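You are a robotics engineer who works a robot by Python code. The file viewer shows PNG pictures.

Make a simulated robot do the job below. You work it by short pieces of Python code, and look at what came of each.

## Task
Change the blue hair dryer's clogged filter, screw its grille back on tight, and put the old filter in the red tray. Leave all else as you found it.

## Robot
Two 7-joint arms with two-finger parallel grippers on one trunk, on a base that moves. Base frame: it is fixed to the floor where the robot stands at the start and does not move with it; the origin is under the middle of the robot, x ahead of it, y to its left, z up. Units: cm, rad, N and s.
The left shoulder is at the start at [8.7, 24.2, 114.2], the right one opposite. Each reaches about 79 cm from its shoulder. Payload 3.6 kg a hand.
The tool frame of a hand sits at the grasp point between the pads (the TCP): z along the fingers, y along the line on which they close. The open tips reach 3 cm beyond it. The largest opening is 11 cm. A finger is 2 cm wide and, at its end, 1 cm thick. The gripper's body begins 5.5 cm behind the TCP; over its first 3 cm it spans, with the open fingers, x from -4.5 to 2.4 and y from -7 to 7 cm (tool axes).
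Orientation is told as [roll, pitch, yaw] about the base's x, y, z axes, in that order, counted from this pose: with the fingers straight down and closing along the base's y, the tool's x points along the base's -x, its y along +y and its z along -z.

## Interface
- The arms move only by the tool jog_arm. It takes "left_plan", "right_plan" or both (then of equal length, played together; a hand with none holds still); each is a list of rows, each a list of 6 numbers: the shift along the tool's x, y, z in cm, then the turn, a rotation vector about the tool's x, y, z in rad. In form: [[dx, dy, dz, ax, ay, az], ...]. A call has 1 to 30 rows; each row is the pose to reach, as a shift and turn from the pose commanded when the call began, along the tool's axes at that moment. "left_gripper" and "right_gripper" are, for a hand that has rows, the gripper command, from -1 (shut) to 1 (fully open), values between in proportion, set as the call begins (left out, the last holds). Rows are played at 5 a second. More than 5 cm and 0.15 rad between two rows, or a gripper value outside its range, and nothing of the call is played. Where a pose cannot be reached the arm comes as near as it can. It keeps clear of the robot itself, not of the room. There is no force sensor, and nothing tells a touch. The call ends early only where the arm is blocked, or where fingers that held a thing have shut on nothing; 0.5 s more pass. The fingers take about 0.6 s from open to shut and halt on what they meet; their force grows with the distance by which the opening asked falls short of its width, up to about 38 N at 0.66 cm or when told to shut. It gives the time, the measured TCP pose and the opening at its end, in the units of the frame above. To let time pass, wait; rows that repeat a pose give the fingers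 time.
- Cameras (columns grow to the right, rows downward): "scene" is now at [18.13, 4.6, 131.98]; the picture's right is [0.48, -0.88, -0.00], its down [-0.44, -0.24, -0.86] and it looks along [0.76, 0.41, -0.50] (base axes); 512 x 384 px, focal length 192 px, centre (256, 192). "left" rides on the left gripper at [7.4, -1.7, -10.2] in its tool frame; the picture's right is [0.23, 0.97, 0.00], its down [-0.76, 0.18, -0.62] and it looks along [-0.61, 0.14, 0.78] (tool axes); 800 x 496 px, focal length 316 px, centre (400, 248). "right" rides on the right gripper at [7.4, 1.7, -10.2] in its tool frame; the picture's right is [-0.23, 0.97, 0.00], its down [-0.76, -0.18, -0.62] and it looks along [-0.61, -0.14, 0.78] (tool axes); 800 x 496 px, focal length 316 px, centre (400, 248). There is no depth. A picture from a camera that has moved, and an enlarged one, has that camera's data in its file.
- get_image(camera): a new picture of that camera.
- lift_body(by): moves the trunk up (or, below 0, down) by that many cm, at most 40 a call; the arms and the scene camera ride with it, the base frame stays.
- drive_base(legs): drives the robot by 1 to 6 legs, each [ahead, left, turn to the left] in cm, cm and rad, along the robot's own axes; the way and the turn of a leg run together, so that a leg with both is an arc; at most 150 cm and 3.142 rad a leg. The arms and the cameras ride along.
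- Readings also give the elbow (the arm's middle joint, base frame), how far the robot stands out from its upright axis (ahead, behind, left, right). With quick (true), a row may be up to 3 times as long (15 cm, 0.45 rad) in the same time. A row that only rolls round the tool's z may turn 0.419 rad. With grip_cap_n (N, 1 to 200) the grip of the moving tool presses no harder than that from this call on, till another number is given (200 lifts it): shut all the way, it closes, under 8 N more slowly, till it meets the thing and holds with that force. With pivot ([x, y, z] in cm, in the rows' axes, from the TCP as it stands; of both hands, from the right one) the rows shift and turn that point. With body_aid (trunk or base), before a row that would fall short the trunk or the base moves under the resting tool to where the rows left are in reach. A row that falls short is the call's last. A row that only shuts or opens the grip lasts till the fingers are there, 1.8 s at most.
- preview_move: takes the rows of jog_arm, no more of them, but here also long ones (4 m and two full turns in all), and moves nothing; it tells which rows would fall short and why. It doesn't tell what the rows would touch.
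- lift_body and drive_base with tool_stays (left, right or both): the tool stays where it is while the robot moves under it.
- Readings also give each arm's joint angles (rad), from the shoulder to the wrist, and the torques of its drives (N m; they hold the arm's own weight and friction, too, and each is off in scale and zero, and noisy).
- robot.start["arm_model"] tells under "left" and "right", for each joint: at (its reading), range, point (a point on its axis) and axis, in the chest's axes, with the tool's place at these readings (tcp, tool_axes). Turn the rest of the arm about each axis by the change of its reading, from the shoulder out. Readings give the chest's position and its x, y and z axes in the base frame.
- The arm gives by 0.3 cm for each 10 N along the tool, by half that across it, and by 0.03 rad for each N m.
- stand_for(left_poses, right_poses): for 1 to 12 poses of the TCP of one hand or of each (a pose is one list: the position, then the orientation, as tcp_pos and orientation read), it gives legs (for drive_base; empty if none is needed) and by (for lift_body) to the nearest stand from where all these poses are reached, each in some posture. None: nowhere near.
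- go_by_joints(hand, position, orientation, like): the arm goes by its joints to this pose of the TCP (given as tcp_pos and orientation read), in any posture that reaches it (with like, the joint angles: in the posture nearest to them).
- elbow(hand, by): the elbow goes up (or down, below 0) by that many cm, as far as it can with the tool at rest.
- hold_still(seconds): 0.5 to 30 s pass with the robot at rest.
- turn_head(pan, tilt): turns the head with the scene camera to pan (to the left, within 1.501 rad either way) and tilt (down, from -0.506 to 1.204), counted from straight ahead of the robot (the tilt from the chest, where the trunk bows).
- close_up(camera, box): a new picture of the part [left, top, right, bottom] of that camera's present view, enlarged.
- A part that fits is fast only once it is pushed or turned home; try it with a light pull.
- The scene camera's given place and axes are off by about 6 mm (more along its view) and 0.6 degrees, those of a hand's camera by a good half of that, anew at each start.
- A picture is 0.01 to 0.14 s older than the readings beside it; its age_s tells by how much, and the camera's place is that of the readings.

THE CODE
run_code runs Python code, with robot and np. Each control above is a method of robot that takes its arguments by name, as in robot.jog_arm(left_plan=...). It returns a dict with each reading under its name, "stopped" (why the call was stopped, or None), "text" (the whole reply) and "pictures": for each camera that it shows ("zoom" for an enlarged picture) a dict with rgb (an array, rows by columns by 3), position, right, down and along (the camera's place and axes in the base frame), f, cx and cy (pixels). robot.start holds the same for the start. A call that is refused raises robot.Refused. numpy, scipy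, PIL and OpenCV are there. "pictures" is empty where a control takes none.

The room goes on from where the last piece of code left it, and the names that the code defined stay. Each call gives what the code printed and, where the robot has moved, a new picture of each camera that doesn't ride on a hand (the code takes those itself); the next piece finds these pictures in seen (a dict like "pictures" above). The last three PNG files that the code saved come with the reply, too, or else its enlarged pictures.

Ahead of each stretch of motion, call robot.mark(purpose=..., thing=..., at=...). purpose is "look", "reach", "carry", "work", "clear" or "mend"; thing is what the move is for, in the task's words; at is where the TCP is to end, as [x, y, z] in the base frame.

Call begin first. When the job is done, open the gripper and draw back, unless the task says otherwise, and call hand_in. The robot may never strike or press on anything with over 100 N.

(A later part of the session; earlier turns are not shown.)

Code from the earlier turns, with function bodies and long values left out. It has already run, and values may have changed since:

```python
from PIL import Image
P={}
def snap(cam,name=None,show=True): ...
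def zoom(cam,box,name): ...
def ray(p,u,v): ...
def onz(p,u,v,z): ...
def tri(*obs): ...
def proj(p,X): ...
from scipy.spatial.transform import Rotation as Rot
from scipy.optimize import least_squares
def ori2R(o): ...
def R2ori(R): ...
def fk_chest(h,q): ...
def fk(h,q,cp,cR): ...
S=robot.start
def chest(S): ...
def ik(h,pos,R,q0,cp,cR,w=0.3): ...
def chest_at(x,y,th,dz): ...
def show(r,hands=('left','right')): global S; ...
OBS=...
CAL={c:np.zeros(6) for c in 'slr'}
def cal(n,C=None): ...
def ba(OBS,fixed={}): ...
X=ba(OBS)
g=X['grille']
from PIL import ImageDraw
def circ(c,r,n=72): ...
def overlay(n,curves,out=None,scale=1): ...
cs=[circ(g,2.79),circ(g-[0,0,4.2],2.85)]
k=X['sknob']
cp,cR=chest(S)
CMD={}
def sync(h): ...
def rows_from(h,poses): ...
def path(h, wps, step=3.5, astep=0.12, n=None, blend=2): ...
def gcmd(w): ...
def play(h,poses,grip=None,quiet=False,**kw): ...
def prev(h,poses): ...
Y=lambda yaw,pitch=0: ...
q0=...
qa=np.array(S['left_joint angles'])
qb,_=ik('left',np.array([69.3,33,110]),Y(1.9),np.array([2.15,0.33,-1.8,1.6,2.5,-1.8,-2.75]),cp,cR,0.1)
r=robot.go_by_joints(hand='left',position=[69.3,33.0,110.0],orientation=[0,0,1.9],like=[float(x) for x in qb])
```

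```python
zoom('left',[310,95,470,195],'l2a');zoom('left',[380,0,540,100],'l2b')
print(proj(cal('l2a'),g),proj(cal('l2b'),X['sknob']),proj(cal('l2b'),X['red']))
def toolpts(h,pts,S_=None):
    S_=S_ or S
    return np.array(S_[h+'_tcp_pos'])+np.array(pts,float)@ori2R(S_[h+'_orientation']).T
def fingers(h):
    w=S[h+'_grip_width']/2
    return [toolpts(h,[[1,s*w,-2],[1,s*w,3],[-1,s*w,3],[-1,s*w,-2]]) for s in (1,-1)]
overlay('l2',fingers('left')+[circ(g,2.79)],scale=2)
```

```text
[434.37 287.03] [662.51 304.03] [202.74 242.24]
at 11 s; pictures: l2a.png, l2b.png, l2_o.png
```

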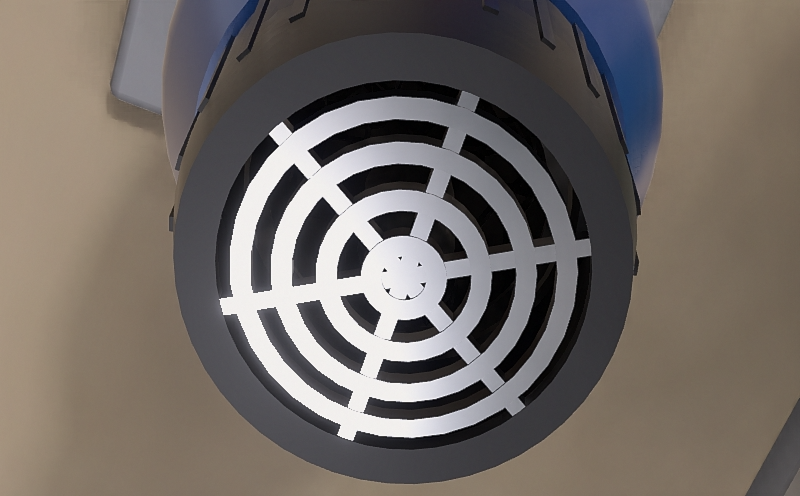

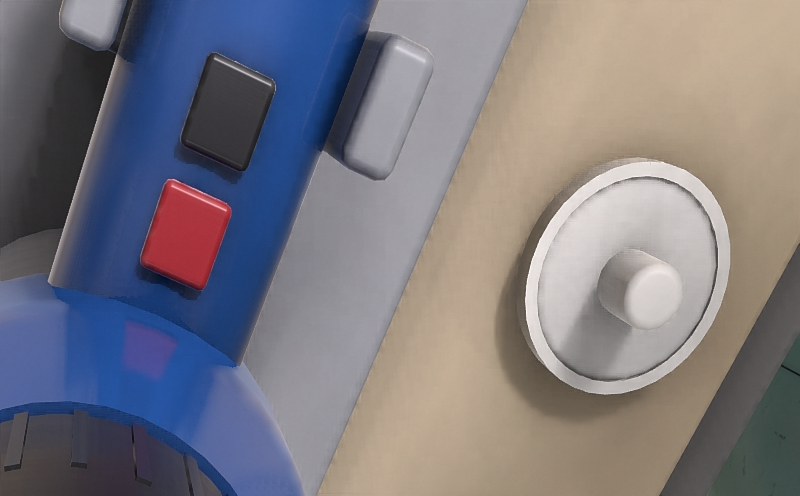

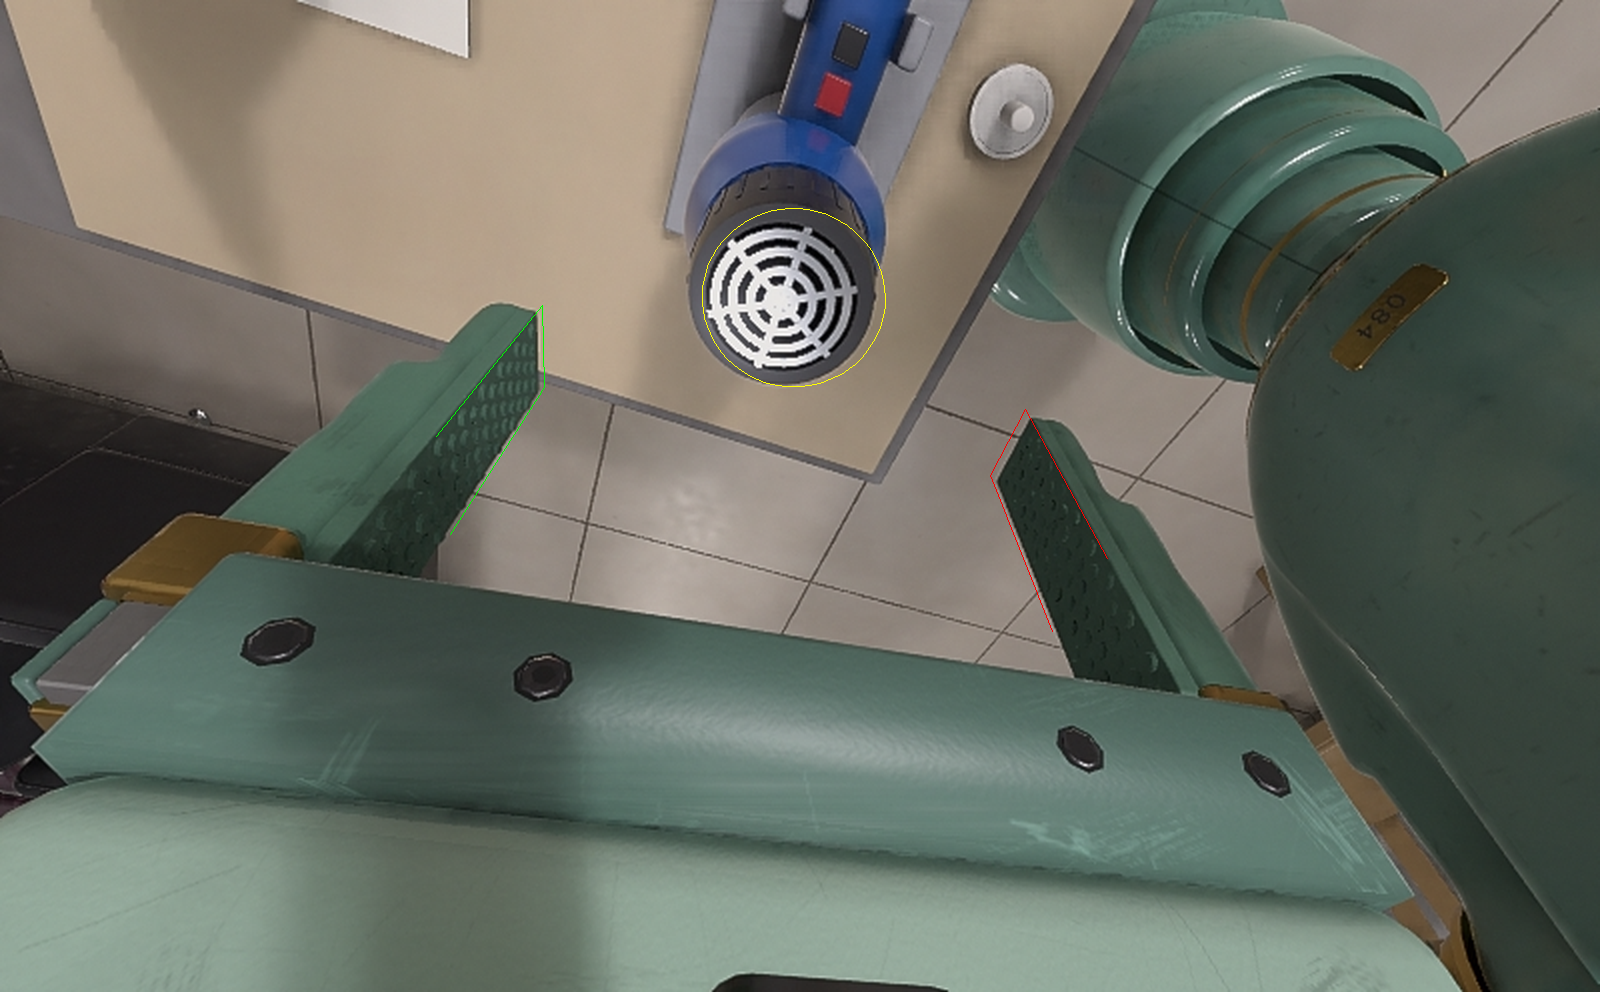

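```python
zoom('left',[200,130,360,230],'l2c');zoom('left',[450,180,610,280],'l2d');zoom('right',[320,140,500,252],'r2a')
Sl2=S
```

```text
at 11 s; pictures: l2c.png, l2d.png, r2a.png
```

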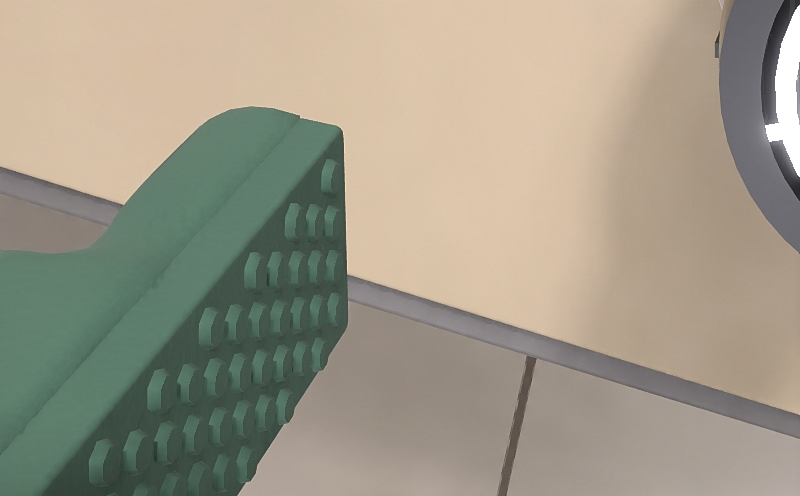

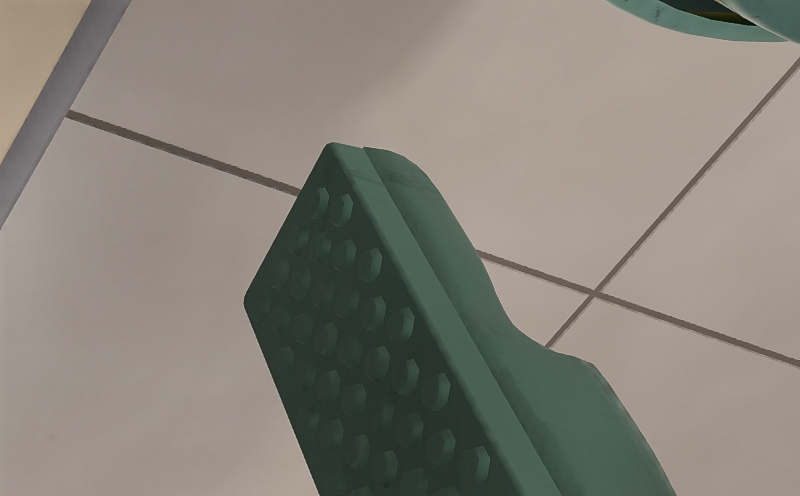

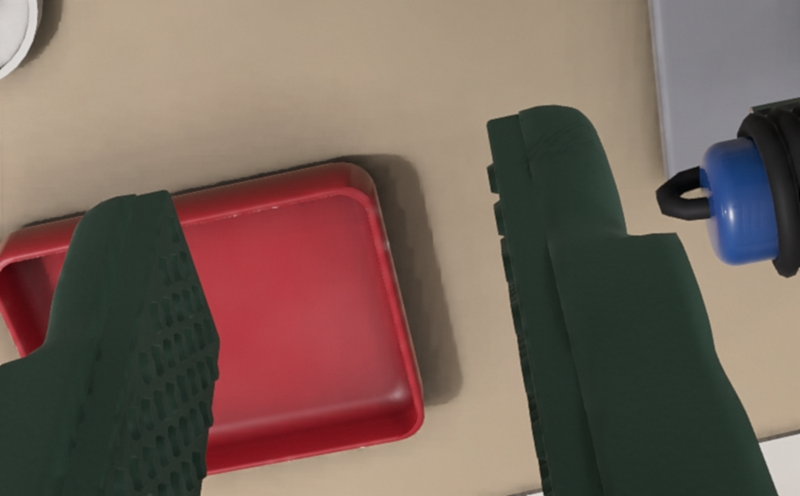

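```python
TP={'l0':([32.74,44.21,114.97],[0,-.001,.002]),'r0':([41.03,.15,118.46],[0,0,-.002]),'l1':([45.19,67.91,114.74],[-.001,0,.204]),'r1a':([62.57,26.4,118.4],[.001,.001,.204]),
'l2c':(S['left_tcp_pos'],S['left_orientation']),'l2d':(S['left_tcp_pos'],S['left_orientation']),'r2a':(S['right_tcp_pos'],S['right_orientation'])}
for n,(p,o) in TP.items():
    R=ori2R(o);print(n,R.T@(P[n]['position']-p),(R.T@P[n]['along']).round(4).tolist())
FT=[('l2c',10.99,1,-1,343,127),('l2c',10.99,-1,-1,348,329),('l2d',10.99,1,1,329,141),('l2d',10.99,-1,1,243,302),
('r2a',3.2,1,-1,168,190),('r2a',3.2,-1,-1,220,346),('r2a',3.2,1,1,486,121),('r1a',10.98,1,1,645,101),('r1a',10.98,-1,1,644,295)]
OBS['grille'].append(('l2a',404,277));OBS['sknob'].append(('l2b',654,297));OBS['red'].append(('l2b',186,235));OBS['stFL'].append(('l2a',112,98))
GROUP={}
def grp(n):
    key=(n[0],)+tuple(np.round(P[n]['position'],2));return GROUP.setdefault(key,len(GROUP))
def ba(OBS,fixed={},verbose=False):
    names=list(OBS)
    for n in names:
        for o in OBS[n]: grp(o[0])
    G=len(GROUP)
    X0=np.array([tri(*OBS[n])[0] if n not in fixed else fixed[n] for n in names])
    def f(x,rep=False):
        C={c:x[6*i:6*i+6] for i,c in enumerate('slr')};ft=x[18:21];X=x[21:21+3*len(names)].reshape(-1,3);E=x[21+3*len(names):].reshape(-1,6);res=[]
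        for c in 'slr':
            k=1 if c=='s' else .55
            res+=list(C[c][:3]/(np.array([.35,.35,.7])*k))+list(C[c][3:]/(.007*k))
        res+=list((ft-[.9,.1,2.95])/[.1,.05,.08])+list((E/[.07,.07,.07,.0015,.0015,.0015]).ravel())
        for im,w,sx,sy,u,v in FT:
            p,o=TP[im];Xi=np.array(p)+ori2R(o)@[sx*ft[0],sy*(w/2+ft[1]),ft[2]]
            e=(proj(cal(im,C),Xi)-[u,v]);res+=list(e/4)
            if rep:print(im,e)
        for n,Xi in zip(names,X):
            if n in fixed: res+=list((Xi-fixed[n])/.05)
            for im,u,v in OBS[n]:
                q=cal(im,{im[0]:C[im[0]]+E[grp(im)]});sig=np.hypot(1.0,q['f']*.001)
                e=proj(q,Xi)-[u,v];res+=list(e/sig)
                if rep:print(n,im,e)
        return np.array(res)
    s=least_squares(f,np.r_[np.zeros(18),.9,.1,3,X0.ravel(),np.zeros(6*G)])
    cov=np.linalg.inv(s.jac.T@s.jac);sd=np.sqrt(np.diag(cov))
    for i,c in enumerate('slr'): CAL[c]=s.x[6*i:6*i+6];print(c,CAL[c][:3],np.degrees(CAL[c][3:]))
    out={};print('ft',s.x[18:21])
    for i,n in enumerate(names): out[n]=s.x[21+3*i:24+3*i];print(n,out[n],sd[21+3*i:24+3*i])
    print('rms',np.sqrt(np.mean(s.fun**2)),np.abs(s.fun).max())
    if verbose:f(s.x,True)
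    return out
X=ba(OBS,verbose=True);g=X['grille'];print(onz(cal('l2a'),404,277,g[2]),onz(cal('r1a'),394,277,g[2]))
```

```text
l0 [  7.75  -1.74 -10.02] [-0.6061, 0.1422, 0.7827]
r0 [ 7.29  1.59 -9.98] [-0.6074, -0.1395, 0.7821]
l1 [  7.44  -1.7  -10.19] [-0.6044, 0.1412, 0.7842]
r1a [  7.45   1.72 -10.12] [-0.6079, -0.1419, 0.7813]
l2c [  7.44  -1.56 -10.1 ] [-0.6077, 0.1426, 0.7812]
l2d [  7.44  -1.56 -10.1 ] [-0.6077, 0.1426, 0.7812]
r2a [ 7.48  1.62 -9.95] [-0.6068, -0.1404, 0.7825]
s [-0.12  0.38 -0.93] [-0.53  0.08  0.23]
l [ 0.01 -0.14  0.45] [-0.13  0.25 -0.13]
r [0.13 0.42 0.19] [-0.02  0.22 -0.16]
ft [0.97 0.07 2.94]
grille [ 69.65  33.1  100.78] [0.06 0.06 0.13]
sknob [60.61 24.69 81.93] [0.08 0.08 0.15]
bknob [71.32 -5.22 81.79] [0.17 0.13 0.2 ]
stNL [62.64 37.85 79.5 ] [0.09 0.08 0.16]
stNR [67.09 16.48 79.46] [0.11 0.09 0.19]
stFL [74.03 40.27 79.84] [0.09 0.08 0.17]
matNR [ 65.05 -13.55  78.51] [0.17 0.17 0.24]
matNL [52.27 48.95 78.4 ] [0.09 0.09 0.19]
red [70.64 28.25 93.64] [0.07 0.07 0.14]
rms 0.5570491230643715 2.1648686178801735
l2c [ 0.08 -0.4 ]
l2c [-0.42 -2.74]
l2d [0.05 1.55]
l2d [-0.9   0.02]
r2a [-0.29  3.87]
r2a [1.05 2.95]
r2a [4.61 4.04]
r1a [-1.9  -6.84]
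r1a [-2.42 -0.39]
grille sz3 [-0.23 -0.82]
grille rz2 [-0.24 -0.31]
grille r1a [-0.42  1.41]
grille s1b [-0.83  1.19]
grille l2a [0.27 0.26]
sknob sz1 [ 0.57 -0.58]
sknob rz1 [-0.58 -0.07]
sknob rz2 [ 1.04 -1.13]
sknob r1b [ 0.07 -0.36]
sknob s1c [ 0.73 -0.55]
sknob l2b [-0.34 -0.34]
bknob sz2 [-0.21 -0.32]
bknob rz1 [-0.07 -0.23]
bknob lz1 [ 0.29 -0.3 ]
bknob r1 [-0.82  0.51]
stNL sz1 [-0.85  0.69]
stNL rz2 [-0.5  -0.59]
stNL lz1 [-0.08  0.97]
stNL r1b [-0.44 -0.28]
stNL s1a [-0.6  -0.05]
stNL l1a [-0.26  0.73]
stNR sz1 [-0.62  2.21]
stNR rz1 [0.52 2.71]
stNR r1b [ 0.24 -0.87]
stNR s1a [ 0.22 -0.13]
stFL lz1 [0.55 0.01]
stFL l1a [ 0.3 -0.2]
stFL s1a [ 0.25 -1.37]
stFL l2a [ 0.74 -0.32]
matNR s0 [0.3  0.11]
matNR rz1 [-0.02  0.64]
matNR l0 [-0.58 -0.02]
matNR r1 [ 1.   -0.52]
matNR s1 [-0.12  0.59]
matNL s0 [ 0.54 -0.26]
matNL r0 [0.42 0.13]
matNL l0 [-0.21 -0.81]
matNL l1a [-0.01  0.27]
matNL s1 [0.34 0.51]
red sz1 [ 0.89 -0.42]
red r1a [ 0.32 -0.94]
red s1b [ 0.16 -0.35]
red l2b [-0.21 -0.04]
[ 69.68  33.14 100.78] [ 69.71  33.12 100.78]
at 11 s; pictures: none, as the robot has not moved
```

```python
CMD['left']=(np.array([69.37,32.99,109.97]),ori2R([0,0.002,1.9]))
robot.mark(purpose='reach',thing="the hair dryer's grille",at=[69.65,33.1,100.3])
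play('left',path('left',[([69.65,33.1,100.3],Y(1.9))],step=2.5),grip=gcmd(8))
snap('left','l3');zoom('scene',[200,130,320,250],'s3a')
print(onz(cal('l3'),400,248,100.8))
overlay('l3',fingers('left')+[circ(g,2.8),toolpts('left',circ([0,0,-0.5],2.8))],scale=2)
zoom('left',[260,180,500,400],'l3a')
```

```text
t 12.8 stopped None base [22.34, 17.82, 0.206]
left [69.49, 33.13, 100.3] [0.002, 0.002, 1.9] w 7.99 
   q [1.953, 0.351, -1.658, 1.649, 2.342, -1.861, -2.707] 
   tq [12.63, 1.13, 5.66, -0.97, -0.1, 0.07, 0.03]
[ 69.52  32.91 100.8 ]
at 13 s; pictures: scene, s3a.png, l3_o.png, l3a.png
```

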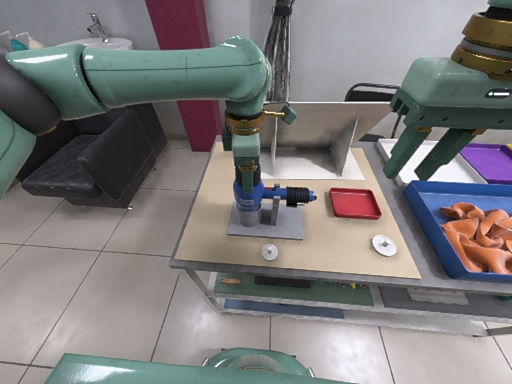

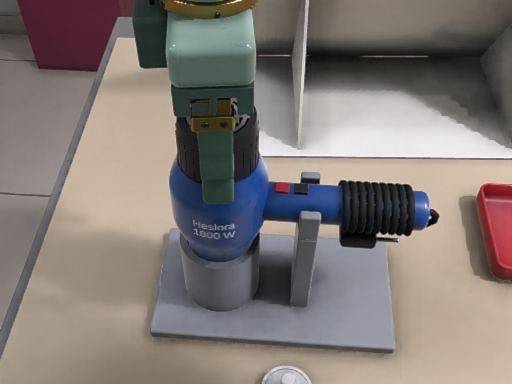

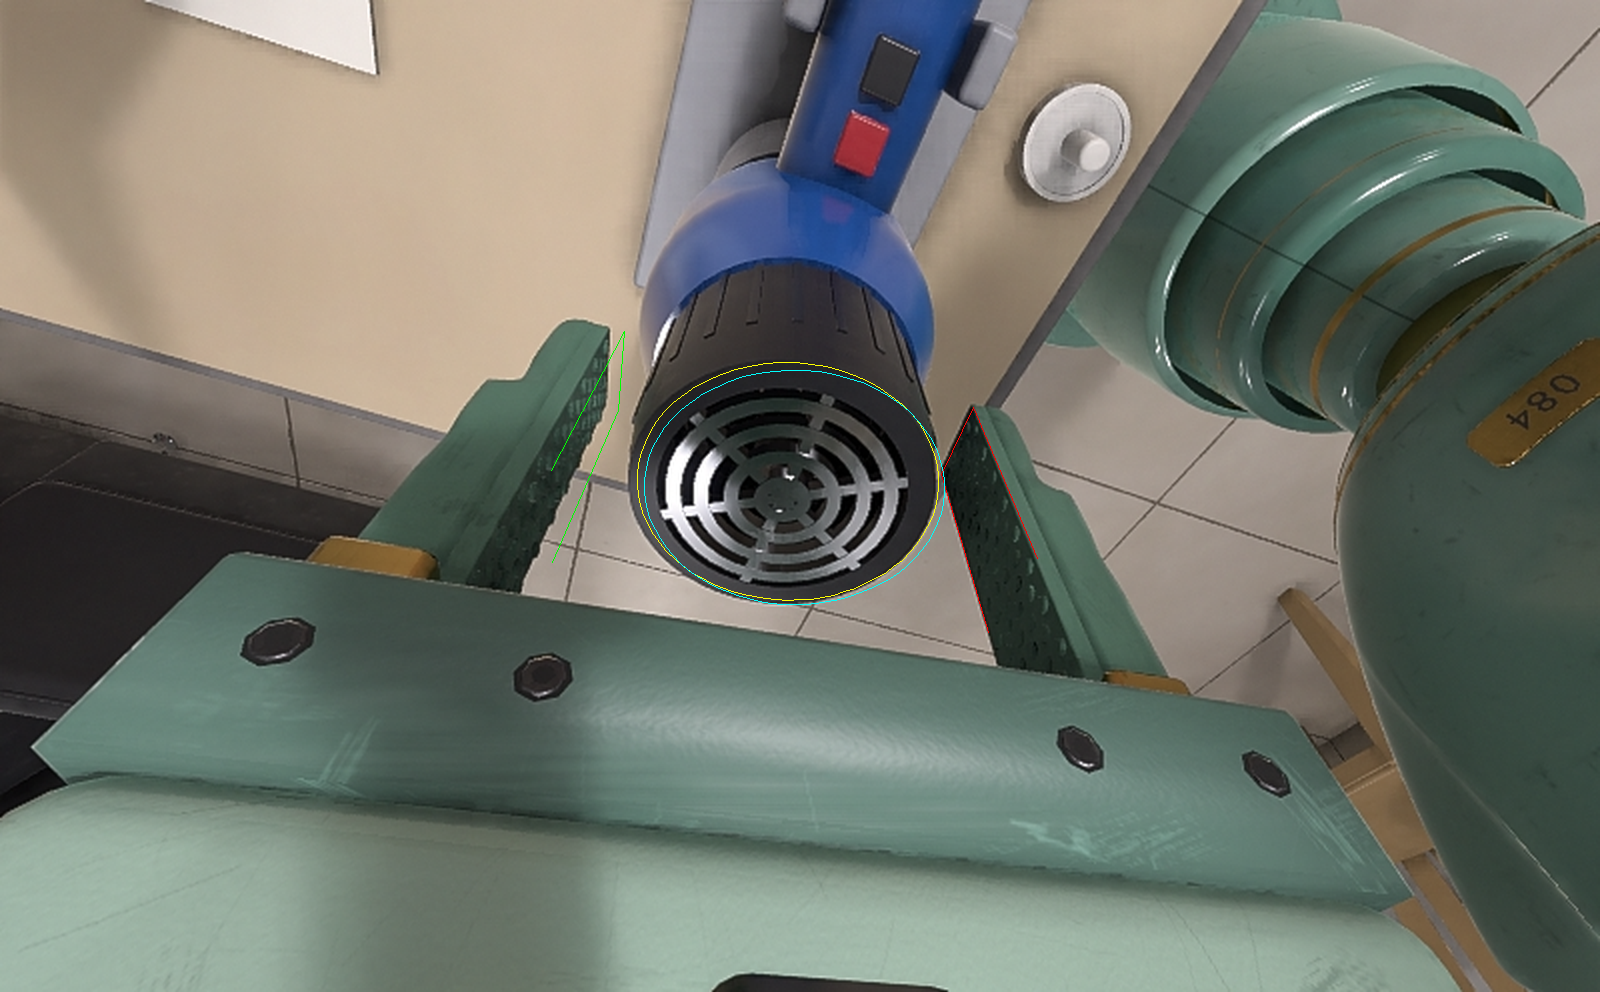

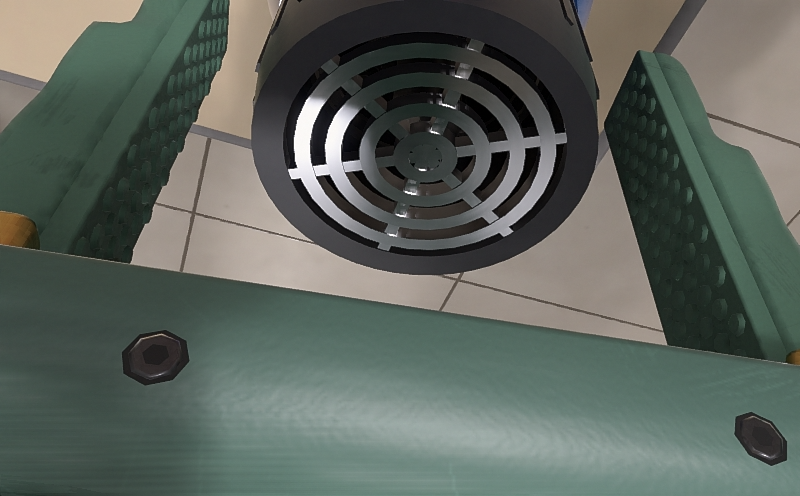

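```python
def tcam_from(n):
    q=cal(n);p,o=TP[n];R=ori2R(o)
    return dict(position=R.T@(q['position']-p),right=R.T@q['right'],down=R.T@q['down'],along=R.T@q['along'])
TC={'l':tcam_from('l2c')}
a,b=tcam_from('r2a'),tcam_from('r1a');TC['r']={k:(a[k]+b[k])/2 for k in a}
print(TC)
def tc(n): 
    q=dict(P[n]);q.update(TC[n[0]]);return q
def overlay_t(n,curves,scale=1):
    im=Image.fromarray(P[n]['rgb']);im=im.resize((im.width*scale,im.height*scale),Image.LANCZOS);d=ImageDraw.Draw(im);q=tc(n)
    cols=['red','lime','yellow','cyan','magenta','orange']
    for i,c in enumerate(curves): d.line([tuple(x*scale) for x in proj(q,c)],fill=cols[i%6])
    im.save(n+'_o.png')
def tfing(w): return [np.array([[.97,s*(w/2+.07),-2],[.97,s*(w/2+.07),2.94],[-.97,s*(w/2+.07),2.94],[-.97,s*(w/2+.07),-2]]) for s in (1,-1)]
def fitcirc(q,uv,z):
    p=np.array([onz(q,u,v,z) for u,v in uv])[:,:2]
    s=least_squares(lambda x:np.linalg.norm(p-x[:2],axis=1)-x[2],np.r_[p.mean(0),2]);return s.x,np.abs(s.fun).max().round(3)
for z in (-.3,-.5,-.7):
    print(z,onz(tc('l3a'),424,157,z),fitcirc(tc('l3a'),[(251,125),(599,130),(430,275),(340,17),(530,22)],z),fitcirc(tc('l2a'),[(173,250),(400,33),(633,250),(405,483)],z+9.67))
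overlay_t('l3a',tfing(7.99)+[circ([0,0,-.5],2.85)])
```

```text
{'l': {'position': array([ 7.28, -1.51, -9.66]), 'right': array([ 0.23,  0.97, -0.  ]), 'down': array([-0.76,  0.18, -0.63]), 'along': array([-0.61,  0.15,  0.78])}, 'r': {'position': array([  7.  ,   1.7 , -10.15]), 'right': array([-0.22,  0.98, -0.  ]), 'down': array([-0.76, -0.17, -0.62]), 'along': array([-0.61, -0.14,  0.78])}}
-0.3 [-0.19 -0.07 -0.3 ] (array([-0.19, -0.03,  2.94]), np.float64(0.056)) (array([-0.21, -0.27,  2.87]), np.float64(0.003))
-0.5 [-0.03 -0.1  -0.5 ] (array([-0.03, -0.06,  2.88]), np.float64(0.055)) (array([-0.14, -0.28,  2.84]), np.float64(0.003))
-0.7 [ 0.13 -0.13 -0.7 ] (array([ 0.13, -0.09,  2.82]), np.float64(0.054)) (array([-0.06, -0.29,  2.81]), np.float64(0.003))
at 13 s; pictures: l3a_o.png
```

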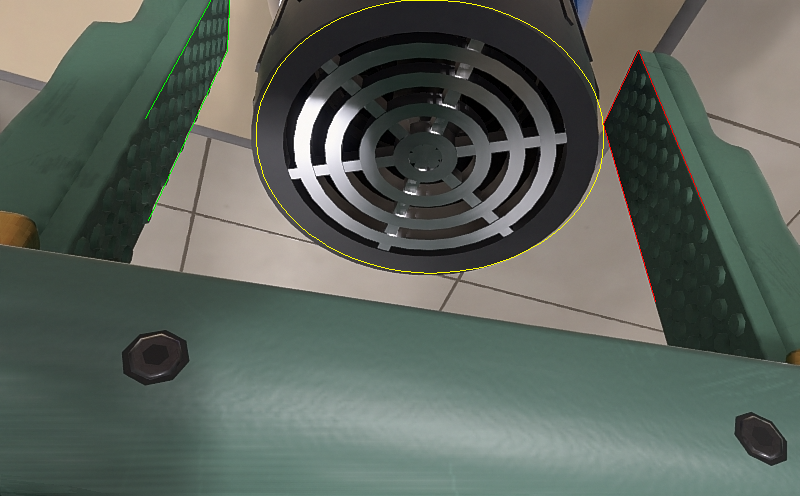

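```python
CMD['left']=(np.array([69.55,33.1,100.3]),Y(1.9))
AX=np.array([69.65,33.1])
def at(z): return np.r_[AX,z]
def fkS(h):
    p,R,_=fk(h,S[h+'_joint angles'],*chest(S));return p,R2ori(R).round(3).tolist()
print(fkS('left'))
play('left',[(at(100.3),Y(1.9))]*3,grip=-1);print(fkS('left'))
zoom('scene',[200,130,320,250],'s4a')
robot.mark(purpose='work',thing="unscrew the hair dryer's grille",at=[69.65,33.1,100.3])
play('left',[(at(100.3+.04*a),Y(1.9+a)) for a in (.06,.16,.28,.4)]);print(fkS('left'))
zoom('scene',[200,130,320,250],'s4b');snap('left','l4')
```

```text
(array([ 69.52,  33.13, 100.29]), [-0.0, 0.002, 1.902])
t 14.0 stopped None base [22.34, 17.82, 0.206]
left [69.66, 33.23, 100.26] [0.005, 0.0, 1.901] w 5.81 
   q [1.951, 0.346, -1.658, 1.637, 2.349, -1.868, -2.712] 
   tq [13.26, 0.88, 6.02, -1.94, -0.24, 0.01, -0.06]
(array([ 69.63,  33.12, 100.27]), [0.005, -0.002, 1.9])
t 15.2 stopped None base [22.34, 17.82, 0.206]
left [69.62, 33.23, 100.28] [0.0, -0.001, 2.3] w 5.81 
   q [2.032, 0.337, -1.758, 1.642, 2.367, -1.761, -2.377] 
   tq [13.37, 0.5, 5.66, -3.25, -0.24, 0.15, 0.1]
(array([ 69.55,  33.24, 100.34]), [0.001, -0.002, 2.298])
at 15 s; pictures: scene, s4a.png, s4b.png, l4.png
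```

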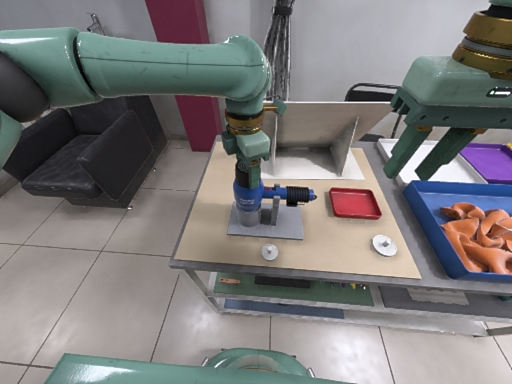

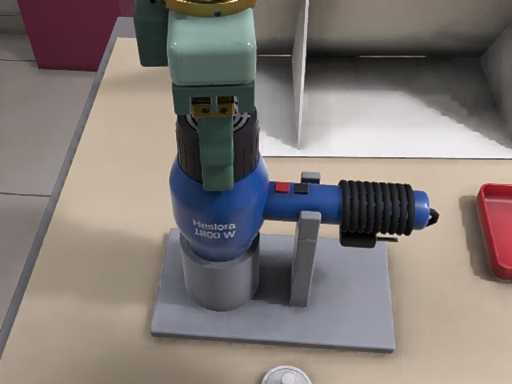

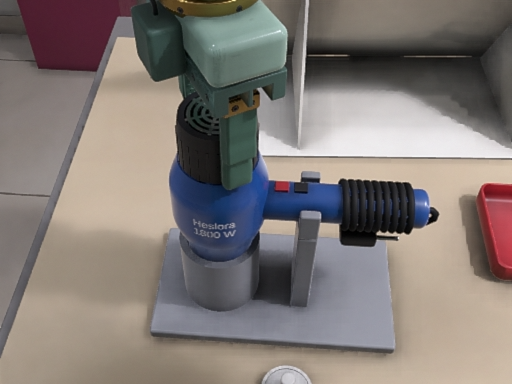

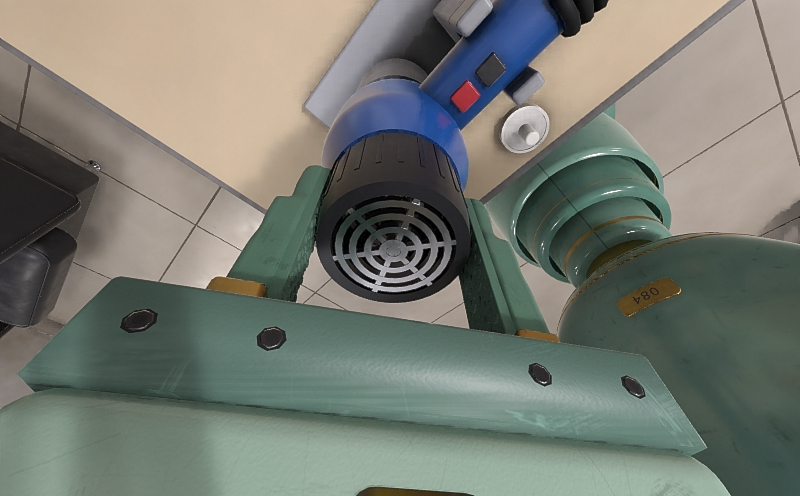

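```python
YAW=2.3;ZC=100.316
def twist(da,dz,step=.3,dxy=(0,0),**kw):
    global YAW,ZC,AX
    N=max(3,int(np.ceil(abs(da)/step))+2)
    w=np.minimum(np.minimum(np.arange(1,N+1),np.arange(N,0,-1))/3,1);s=np.cumsum(w)/w.sum()
    Rc=CMD['left'][1]
    rows=[[*map(float,Rc.T@np.array([dxy[0]*t,dxy[1]*t,dz*t])),0.,0.,float(-da*t)] for t in s]
    r=robot.jog_arm(left_plan=rows,**kw)
    YAW+=da;ZC+=dz;AX=AX+dxy;CMD['left']=(at(ZC),Y(YAW))
    show(r,('left',));print('cmd',at(ZC),round((YAW+np.pi)%(2*np.pi)-np.pi,3),fkS('left'))
    if r['stopped'] or 'short' in r['text']: print(r['text'])
twist(2.74,0.17)
zoom('scene',[200,130,320,250],'s5a');snap('left','l5');zoom('scene',[220,160,280,205],'s5b')
```

```text
t 18.0 stopped None base [22.34, 17.82, 0.206]
left [69.69, 33.28, 100.46] [-0.001, 0.007, -1.246] w 5.81 
   q [2.292, 0.239, -2.101, 1.635, 2.508, -1.429, 0.112] 
   tq [13.72, 1.99, 5.39, -5.35, -0.01, 0.29, 0.0]
cmd [ 69.65  33.1  100.49] -1.243 (array([ 69.65,  33.25, 100.5 ]), [-0.001, 0.008, -1.247])
at 18 s; pictures: scene, s5a.png, l5.png, s5b.png
```

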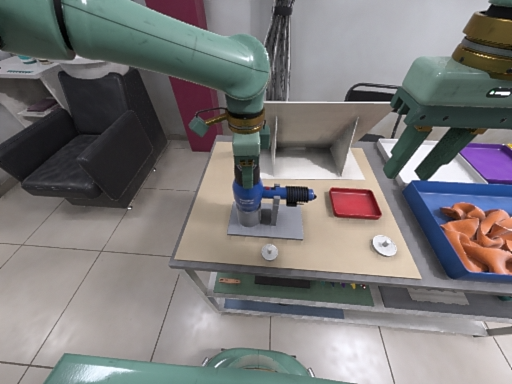

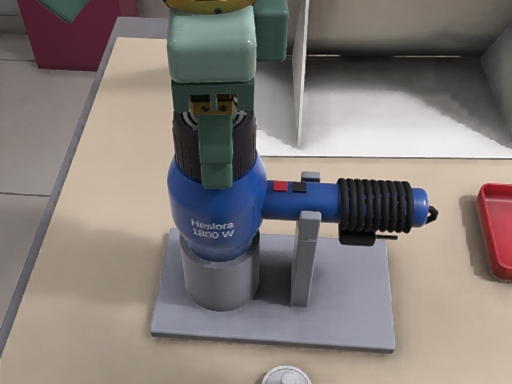

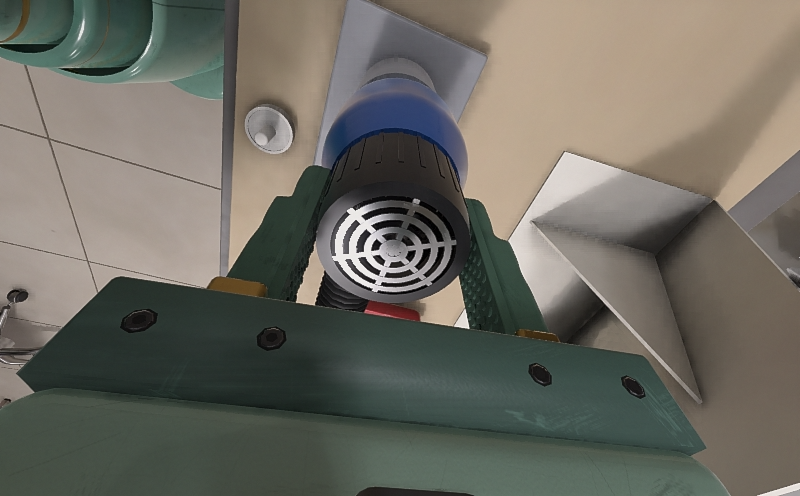

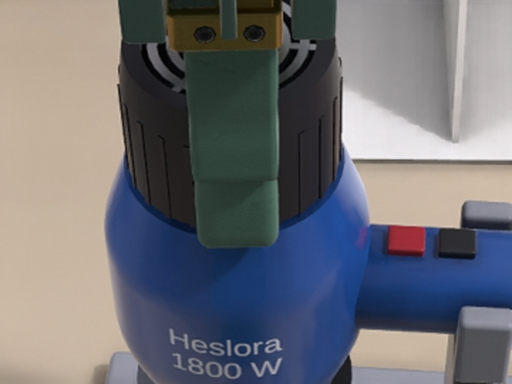

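```python
twist(2.7,0.17,dxy=(0,-0.08))
zoom('scene',[200,130,320,250],'s6a');snap('left','l6');zoom('scene',[220,160,280,205],'s6b')
```

```text
t 21.0 stopped None base [22.34, 17.82, 0.206]
left [69.56, 33.11, 100.61] [0.005, -0.007, 1.46] w 5.81 
   q [2.358, 0.199, -2.187, 1.639, 2.566, -1.347, 2.747] 
   tq [13.24, 2.05, 5.64, -5.79, -0.01, 0.53, -0.04]
cmd [ 69.65  33.02 100.66] 1.457 (array([ 69.53,  33.19, 100.61]), [0.004, -0.007, 1.46])
at 21 s; pictures: scene, s6a.png, l6.png, s6b.png
```

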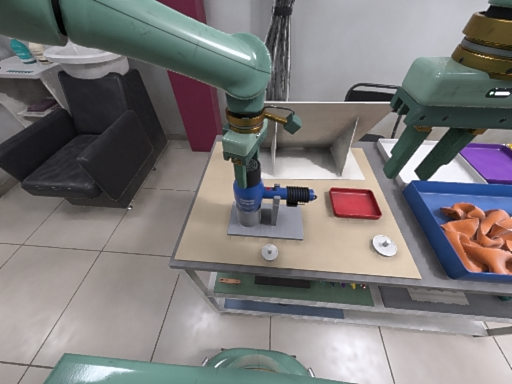

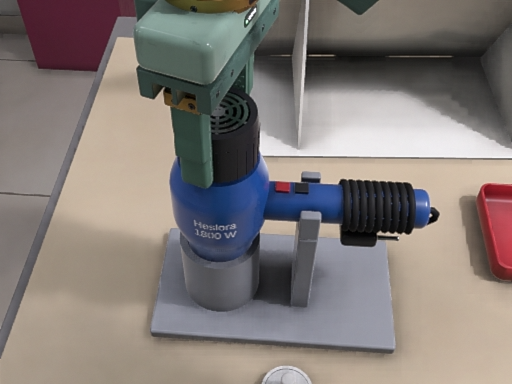

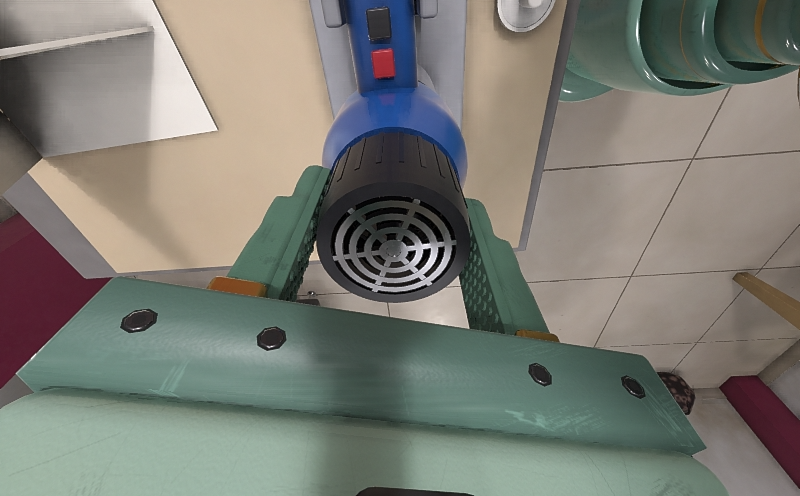

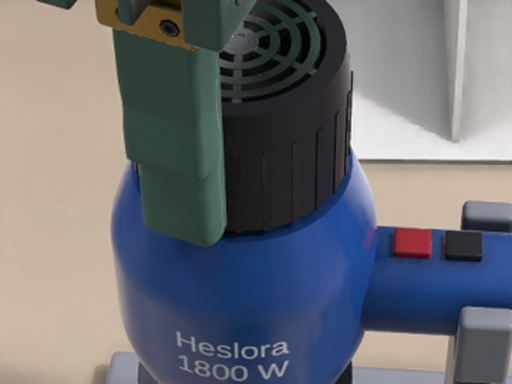

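```python
zoom('left',[300,30,480,190],'l6a')
robot.mark(purpose='work',thing="lift the hair dryer's grille off",at=[69.65,33.02,101.2])
play('left',[(at(ZC+.25),Y(YAW)),(at(ZC+.5),Y(YAW))]);print(fkS('left'))
zoom('left',[300,30,480,190],'l7a');zoom('scene',[220,160,280,205],'s7b')
```

```text
t 21.6 stopped None base [22.34, 17.82, 0.206]
left [69.68, 33.01, 100.99] [0.007, -0.009, 1.457] w 5.81 
   q [2.363, 0.197, -2.183, 1.63, 2.58, -1.361, 2.744] 
   tq [14.53, 3.81, 6.0, -6.79, -0.2, 0.5, -0.05]
(array([ 69.61,  33.12, 101.04]), [0.006, -0.007, 1.458])
at 22 s; pictures: scene, l6a.png, l7a.png, s7b.png
```

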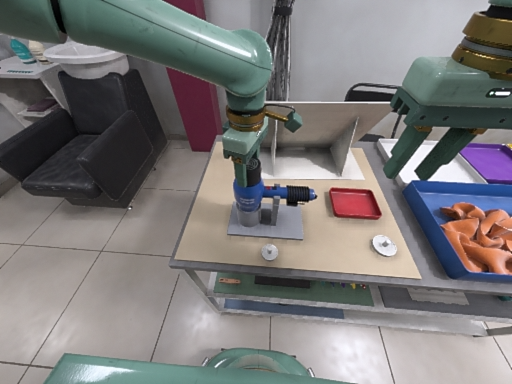

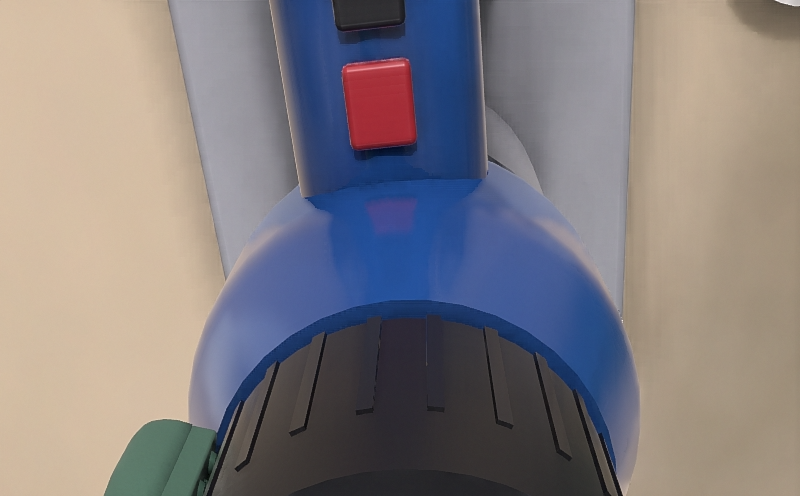

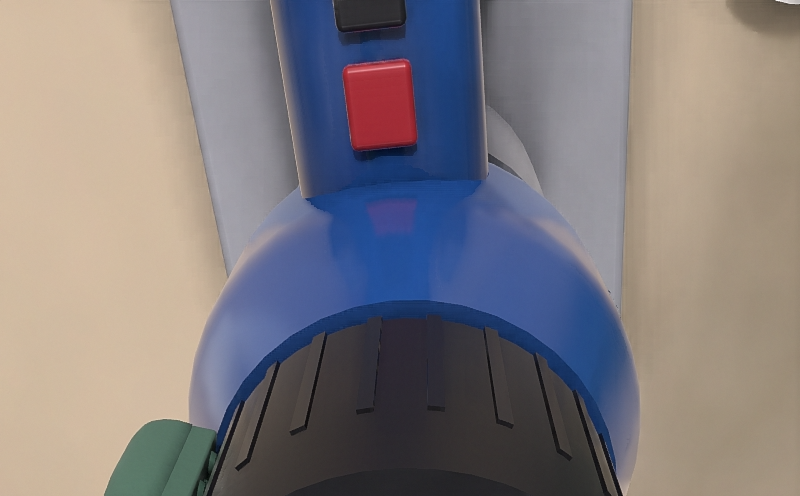

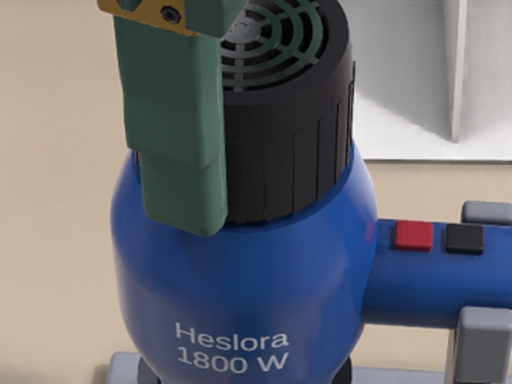

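```python
def oncyl(q,u,v,r,c=(0,0)):
    o,d=ray(q,u,v);oo=o[:2]-c;A=d[:2]@d[:2];B=2*oo@d[:2];C=oo@oo-r*r
    t=(-B-np.sqrt(B*B-4*A*C))/(2*A);return o+t*d
for u,v in [(241,468),(298,433),(365,412),(436,408),(505,426),(563,457),(400,318)]:
    p=oncyl(tc('l6a'),u,v,2.95);print(np.degrees(np.arctan2(p[1],p[0])).round(1),p[2].round(2))
robot.mark(purpose='work',thing="unscrew the hair dryer's grille",at=[69.65,33.02,100.6])
ZC=100.6
play('left',[(at(ZC+.2),Y(YAW)),(at(ZC),Y(YAW))])
play('left',[(at(ZC),Y(YAW))],grip=gcmd(7.6));print(fkS('left'))
zoom('left',[260,120,500,320],'l8a')
twist(-5.76,0,step=.4)
zoom('left',[260,120,500,320],'l8b');zoom('scene',[220,160,280,205],'s8b')
overlay_t('l8a',[circ([0,0,-.55],2.85)]);overlay_t('l8b',[circ([0,0,-.55],2.85)])
```

```text
-54.9 0.69
-38.5 0.63
-22.9 0.65
-7.6 0.7
7.9 0.64
23.1 0.64
-16.6 3.61
t 22.2 stopped None base [22.34, 17.82, 0.206]
left [69.71, 33.12, 100.66] [0.008, -0.005, 1.456] w 5.81 
   q [2.354, 0.197, -2.185, 1.632, 2.571, -1.353, 2.742] 
   tq [12.0, 2.21, 5.06, -5.44, -0.21, 0.61, 0.01]
t 23.0 stopped None base [22.34, 17.82, 0.206]
left [69.5, 33.0, 100.58] [0.002, 0.003, 1.458] w 7.62 
   q [2.354, 0.204, -2.182, 1.635, 2.566, -1.344, 2.74] 
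   tq [12.22, 2.92, 4.13, -4.1, -0.13, 0.09, -0.04]
(array([ 69.74,  33.03, 100.74]), [0.001, 0.004, 1.459])
t 26.9 stopped None base [22.34, 17.82, 0.206]
left [69.48, 33.01, 100.59] [0.0, -0.007, 1.978] w 7.62 
   q [1.628, 0.298, -1.223, 1.635, 2.388, -2.424, -2.285] 
   tq [12.31, 0.15, 5.29, 1.25, -0.15, 0.09, -0.02]
cmd [ 69.65  33.02 100.6 ] 1.98 (array([ 69.56,  33.04, 100.6 ]), [0.002, -0.006, 1.977])
at 27 s; pictures: scene, s8b.png, l8a_o.png, l8b_o.png
```

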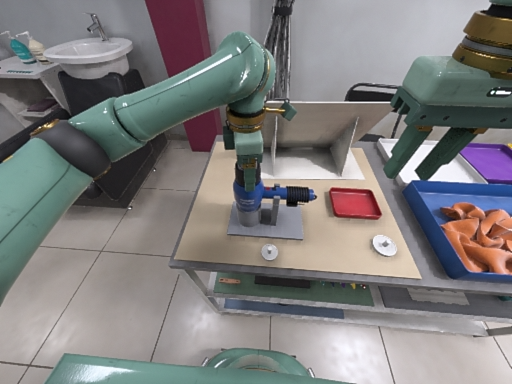

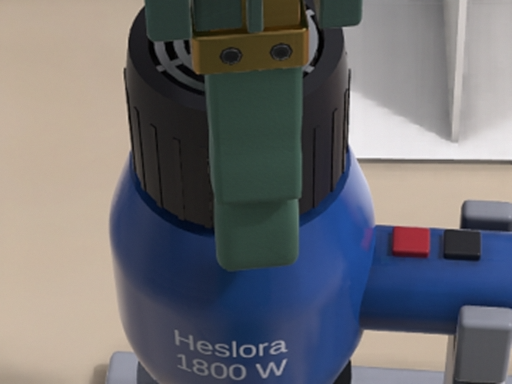

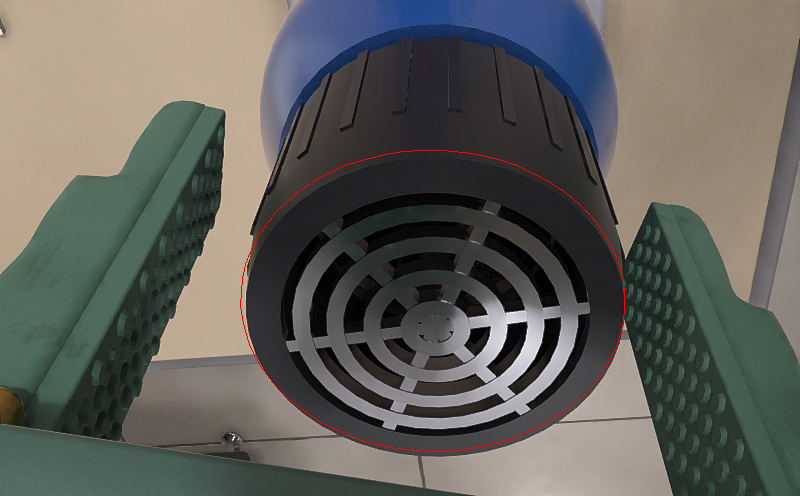

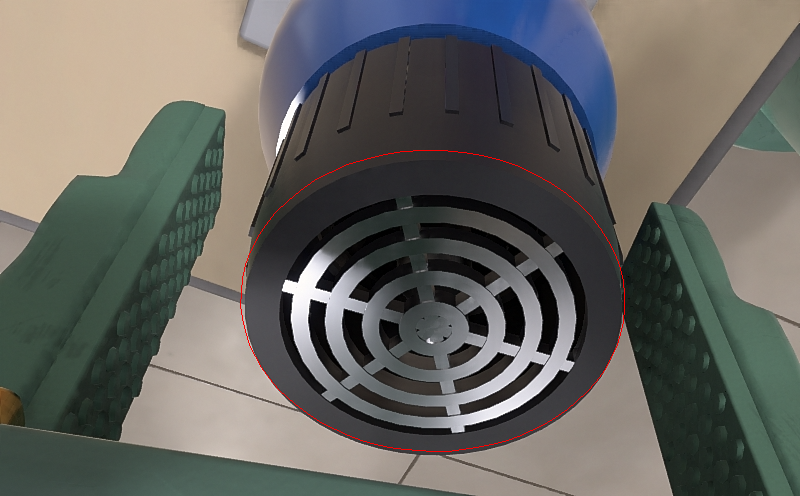

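```python
AX=np.array([69.65,33.1])
play('left',[(at(ZC),Y(YAW))]*2,grip=-1);print(fkS('left'))
zoom('left',[300,30,480,190],'l9a')
twist(5.6,0.5)
zoom('left',[300,30,480,190],'l9b');zoom('scene',[220,160,280,205],'s9b')
```

```text
t 27.6 stopped None base [22.34, 17.82, 0.206]
left [69.66, 33.14, 100.7] [0.003, -0.005, 1.976] w 5.8 
   q [1.627, 0.298, -1.22, 1.632, 2.389, -2.426, -2.288] 
   tq [12.42, -1.19, 4.77, 0.63, -0.14, -0.02, 0.02]
(array([ 69.59,  33.08, 100.65]), [0.003, -0.005, 1.976])
t 32.3 stopped None base [22.34, 17.82, 0.206]
left [69.69, 33.12, 100.94] [0.009, -0.005, 1.302] w 5.8 
   q [2.347, 0.211, -2.164, 1.63, 2.566, -1.379, 2.601] 
   tq [13.28, 3.39, 5.16, -5.9, 0.01, 0.29, 0.0]
cmd [ 69.65  33.1  101.1 ] 1.297 (array([ 69.63,  33.21, 100.89]), [0.008, -0.004, 1.302])
at 32 s; pictures: scene, l9a.png, l9b.png, s9b.png
```

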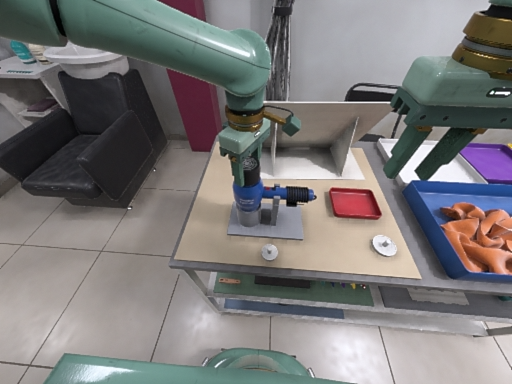

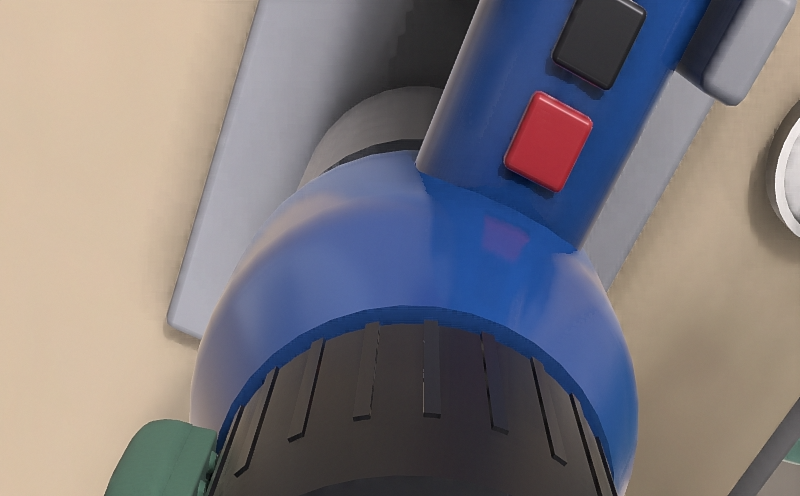

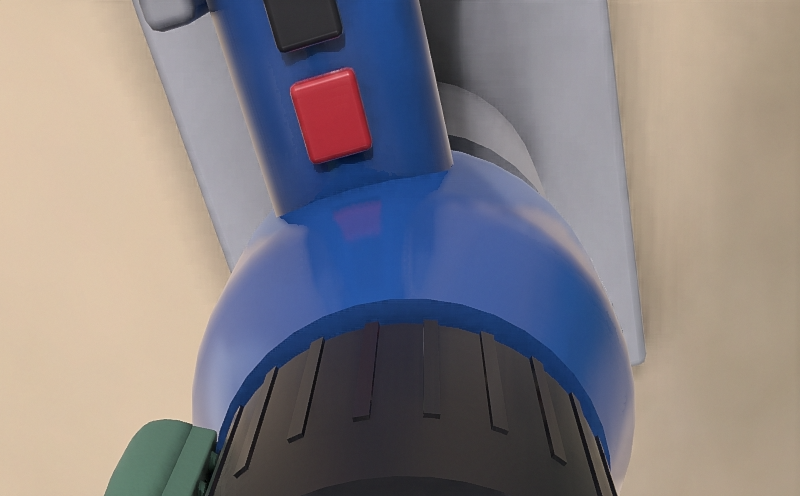

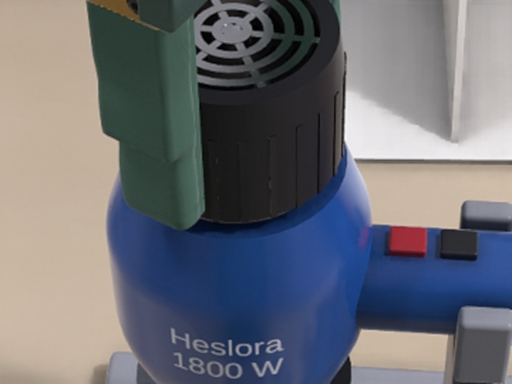

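```python
for n in ('l6a','l7a','l9a','l9b'):
    im=P[n]['rgb'].astype(float)[280:345,395:415].mean(1)
    d=np.diff(im[:,2]);idx=np.argsort(d)[:5]
    print(n,sorted([(int(i)+281,round(d[i])) for i in idx]))
for v in (299,300,306,318,323): print(v,oncyl(tc('l9a'),405,v,2.95))
zoom('left',[360,110,420,150],'l9c')
```

```text
l6a [(300, -41), (301, -10), (303, -6), (318, -14), (319, -10)]
l7a [(300, -32), (301, -18), (303, -6), (318, -13), (319, -11)]
l9a [(305, -17), (306, -21), (309, -7), (322, -10), (325, -13)]
l9b [(299, -34), (301, -5), (322, -6), (323, -7), (324, -11)]
299 [ 2.84 -0.79  4.38]
300 [ 2.84 -0.79  4.34]
306 [ 2.84 -0.79  4.08]
318 [ 2.85 -0.78  3.6 ]
323 [ 2.85 -0.77  3.4 ]
at 32 s; pictures: l9c.png
```

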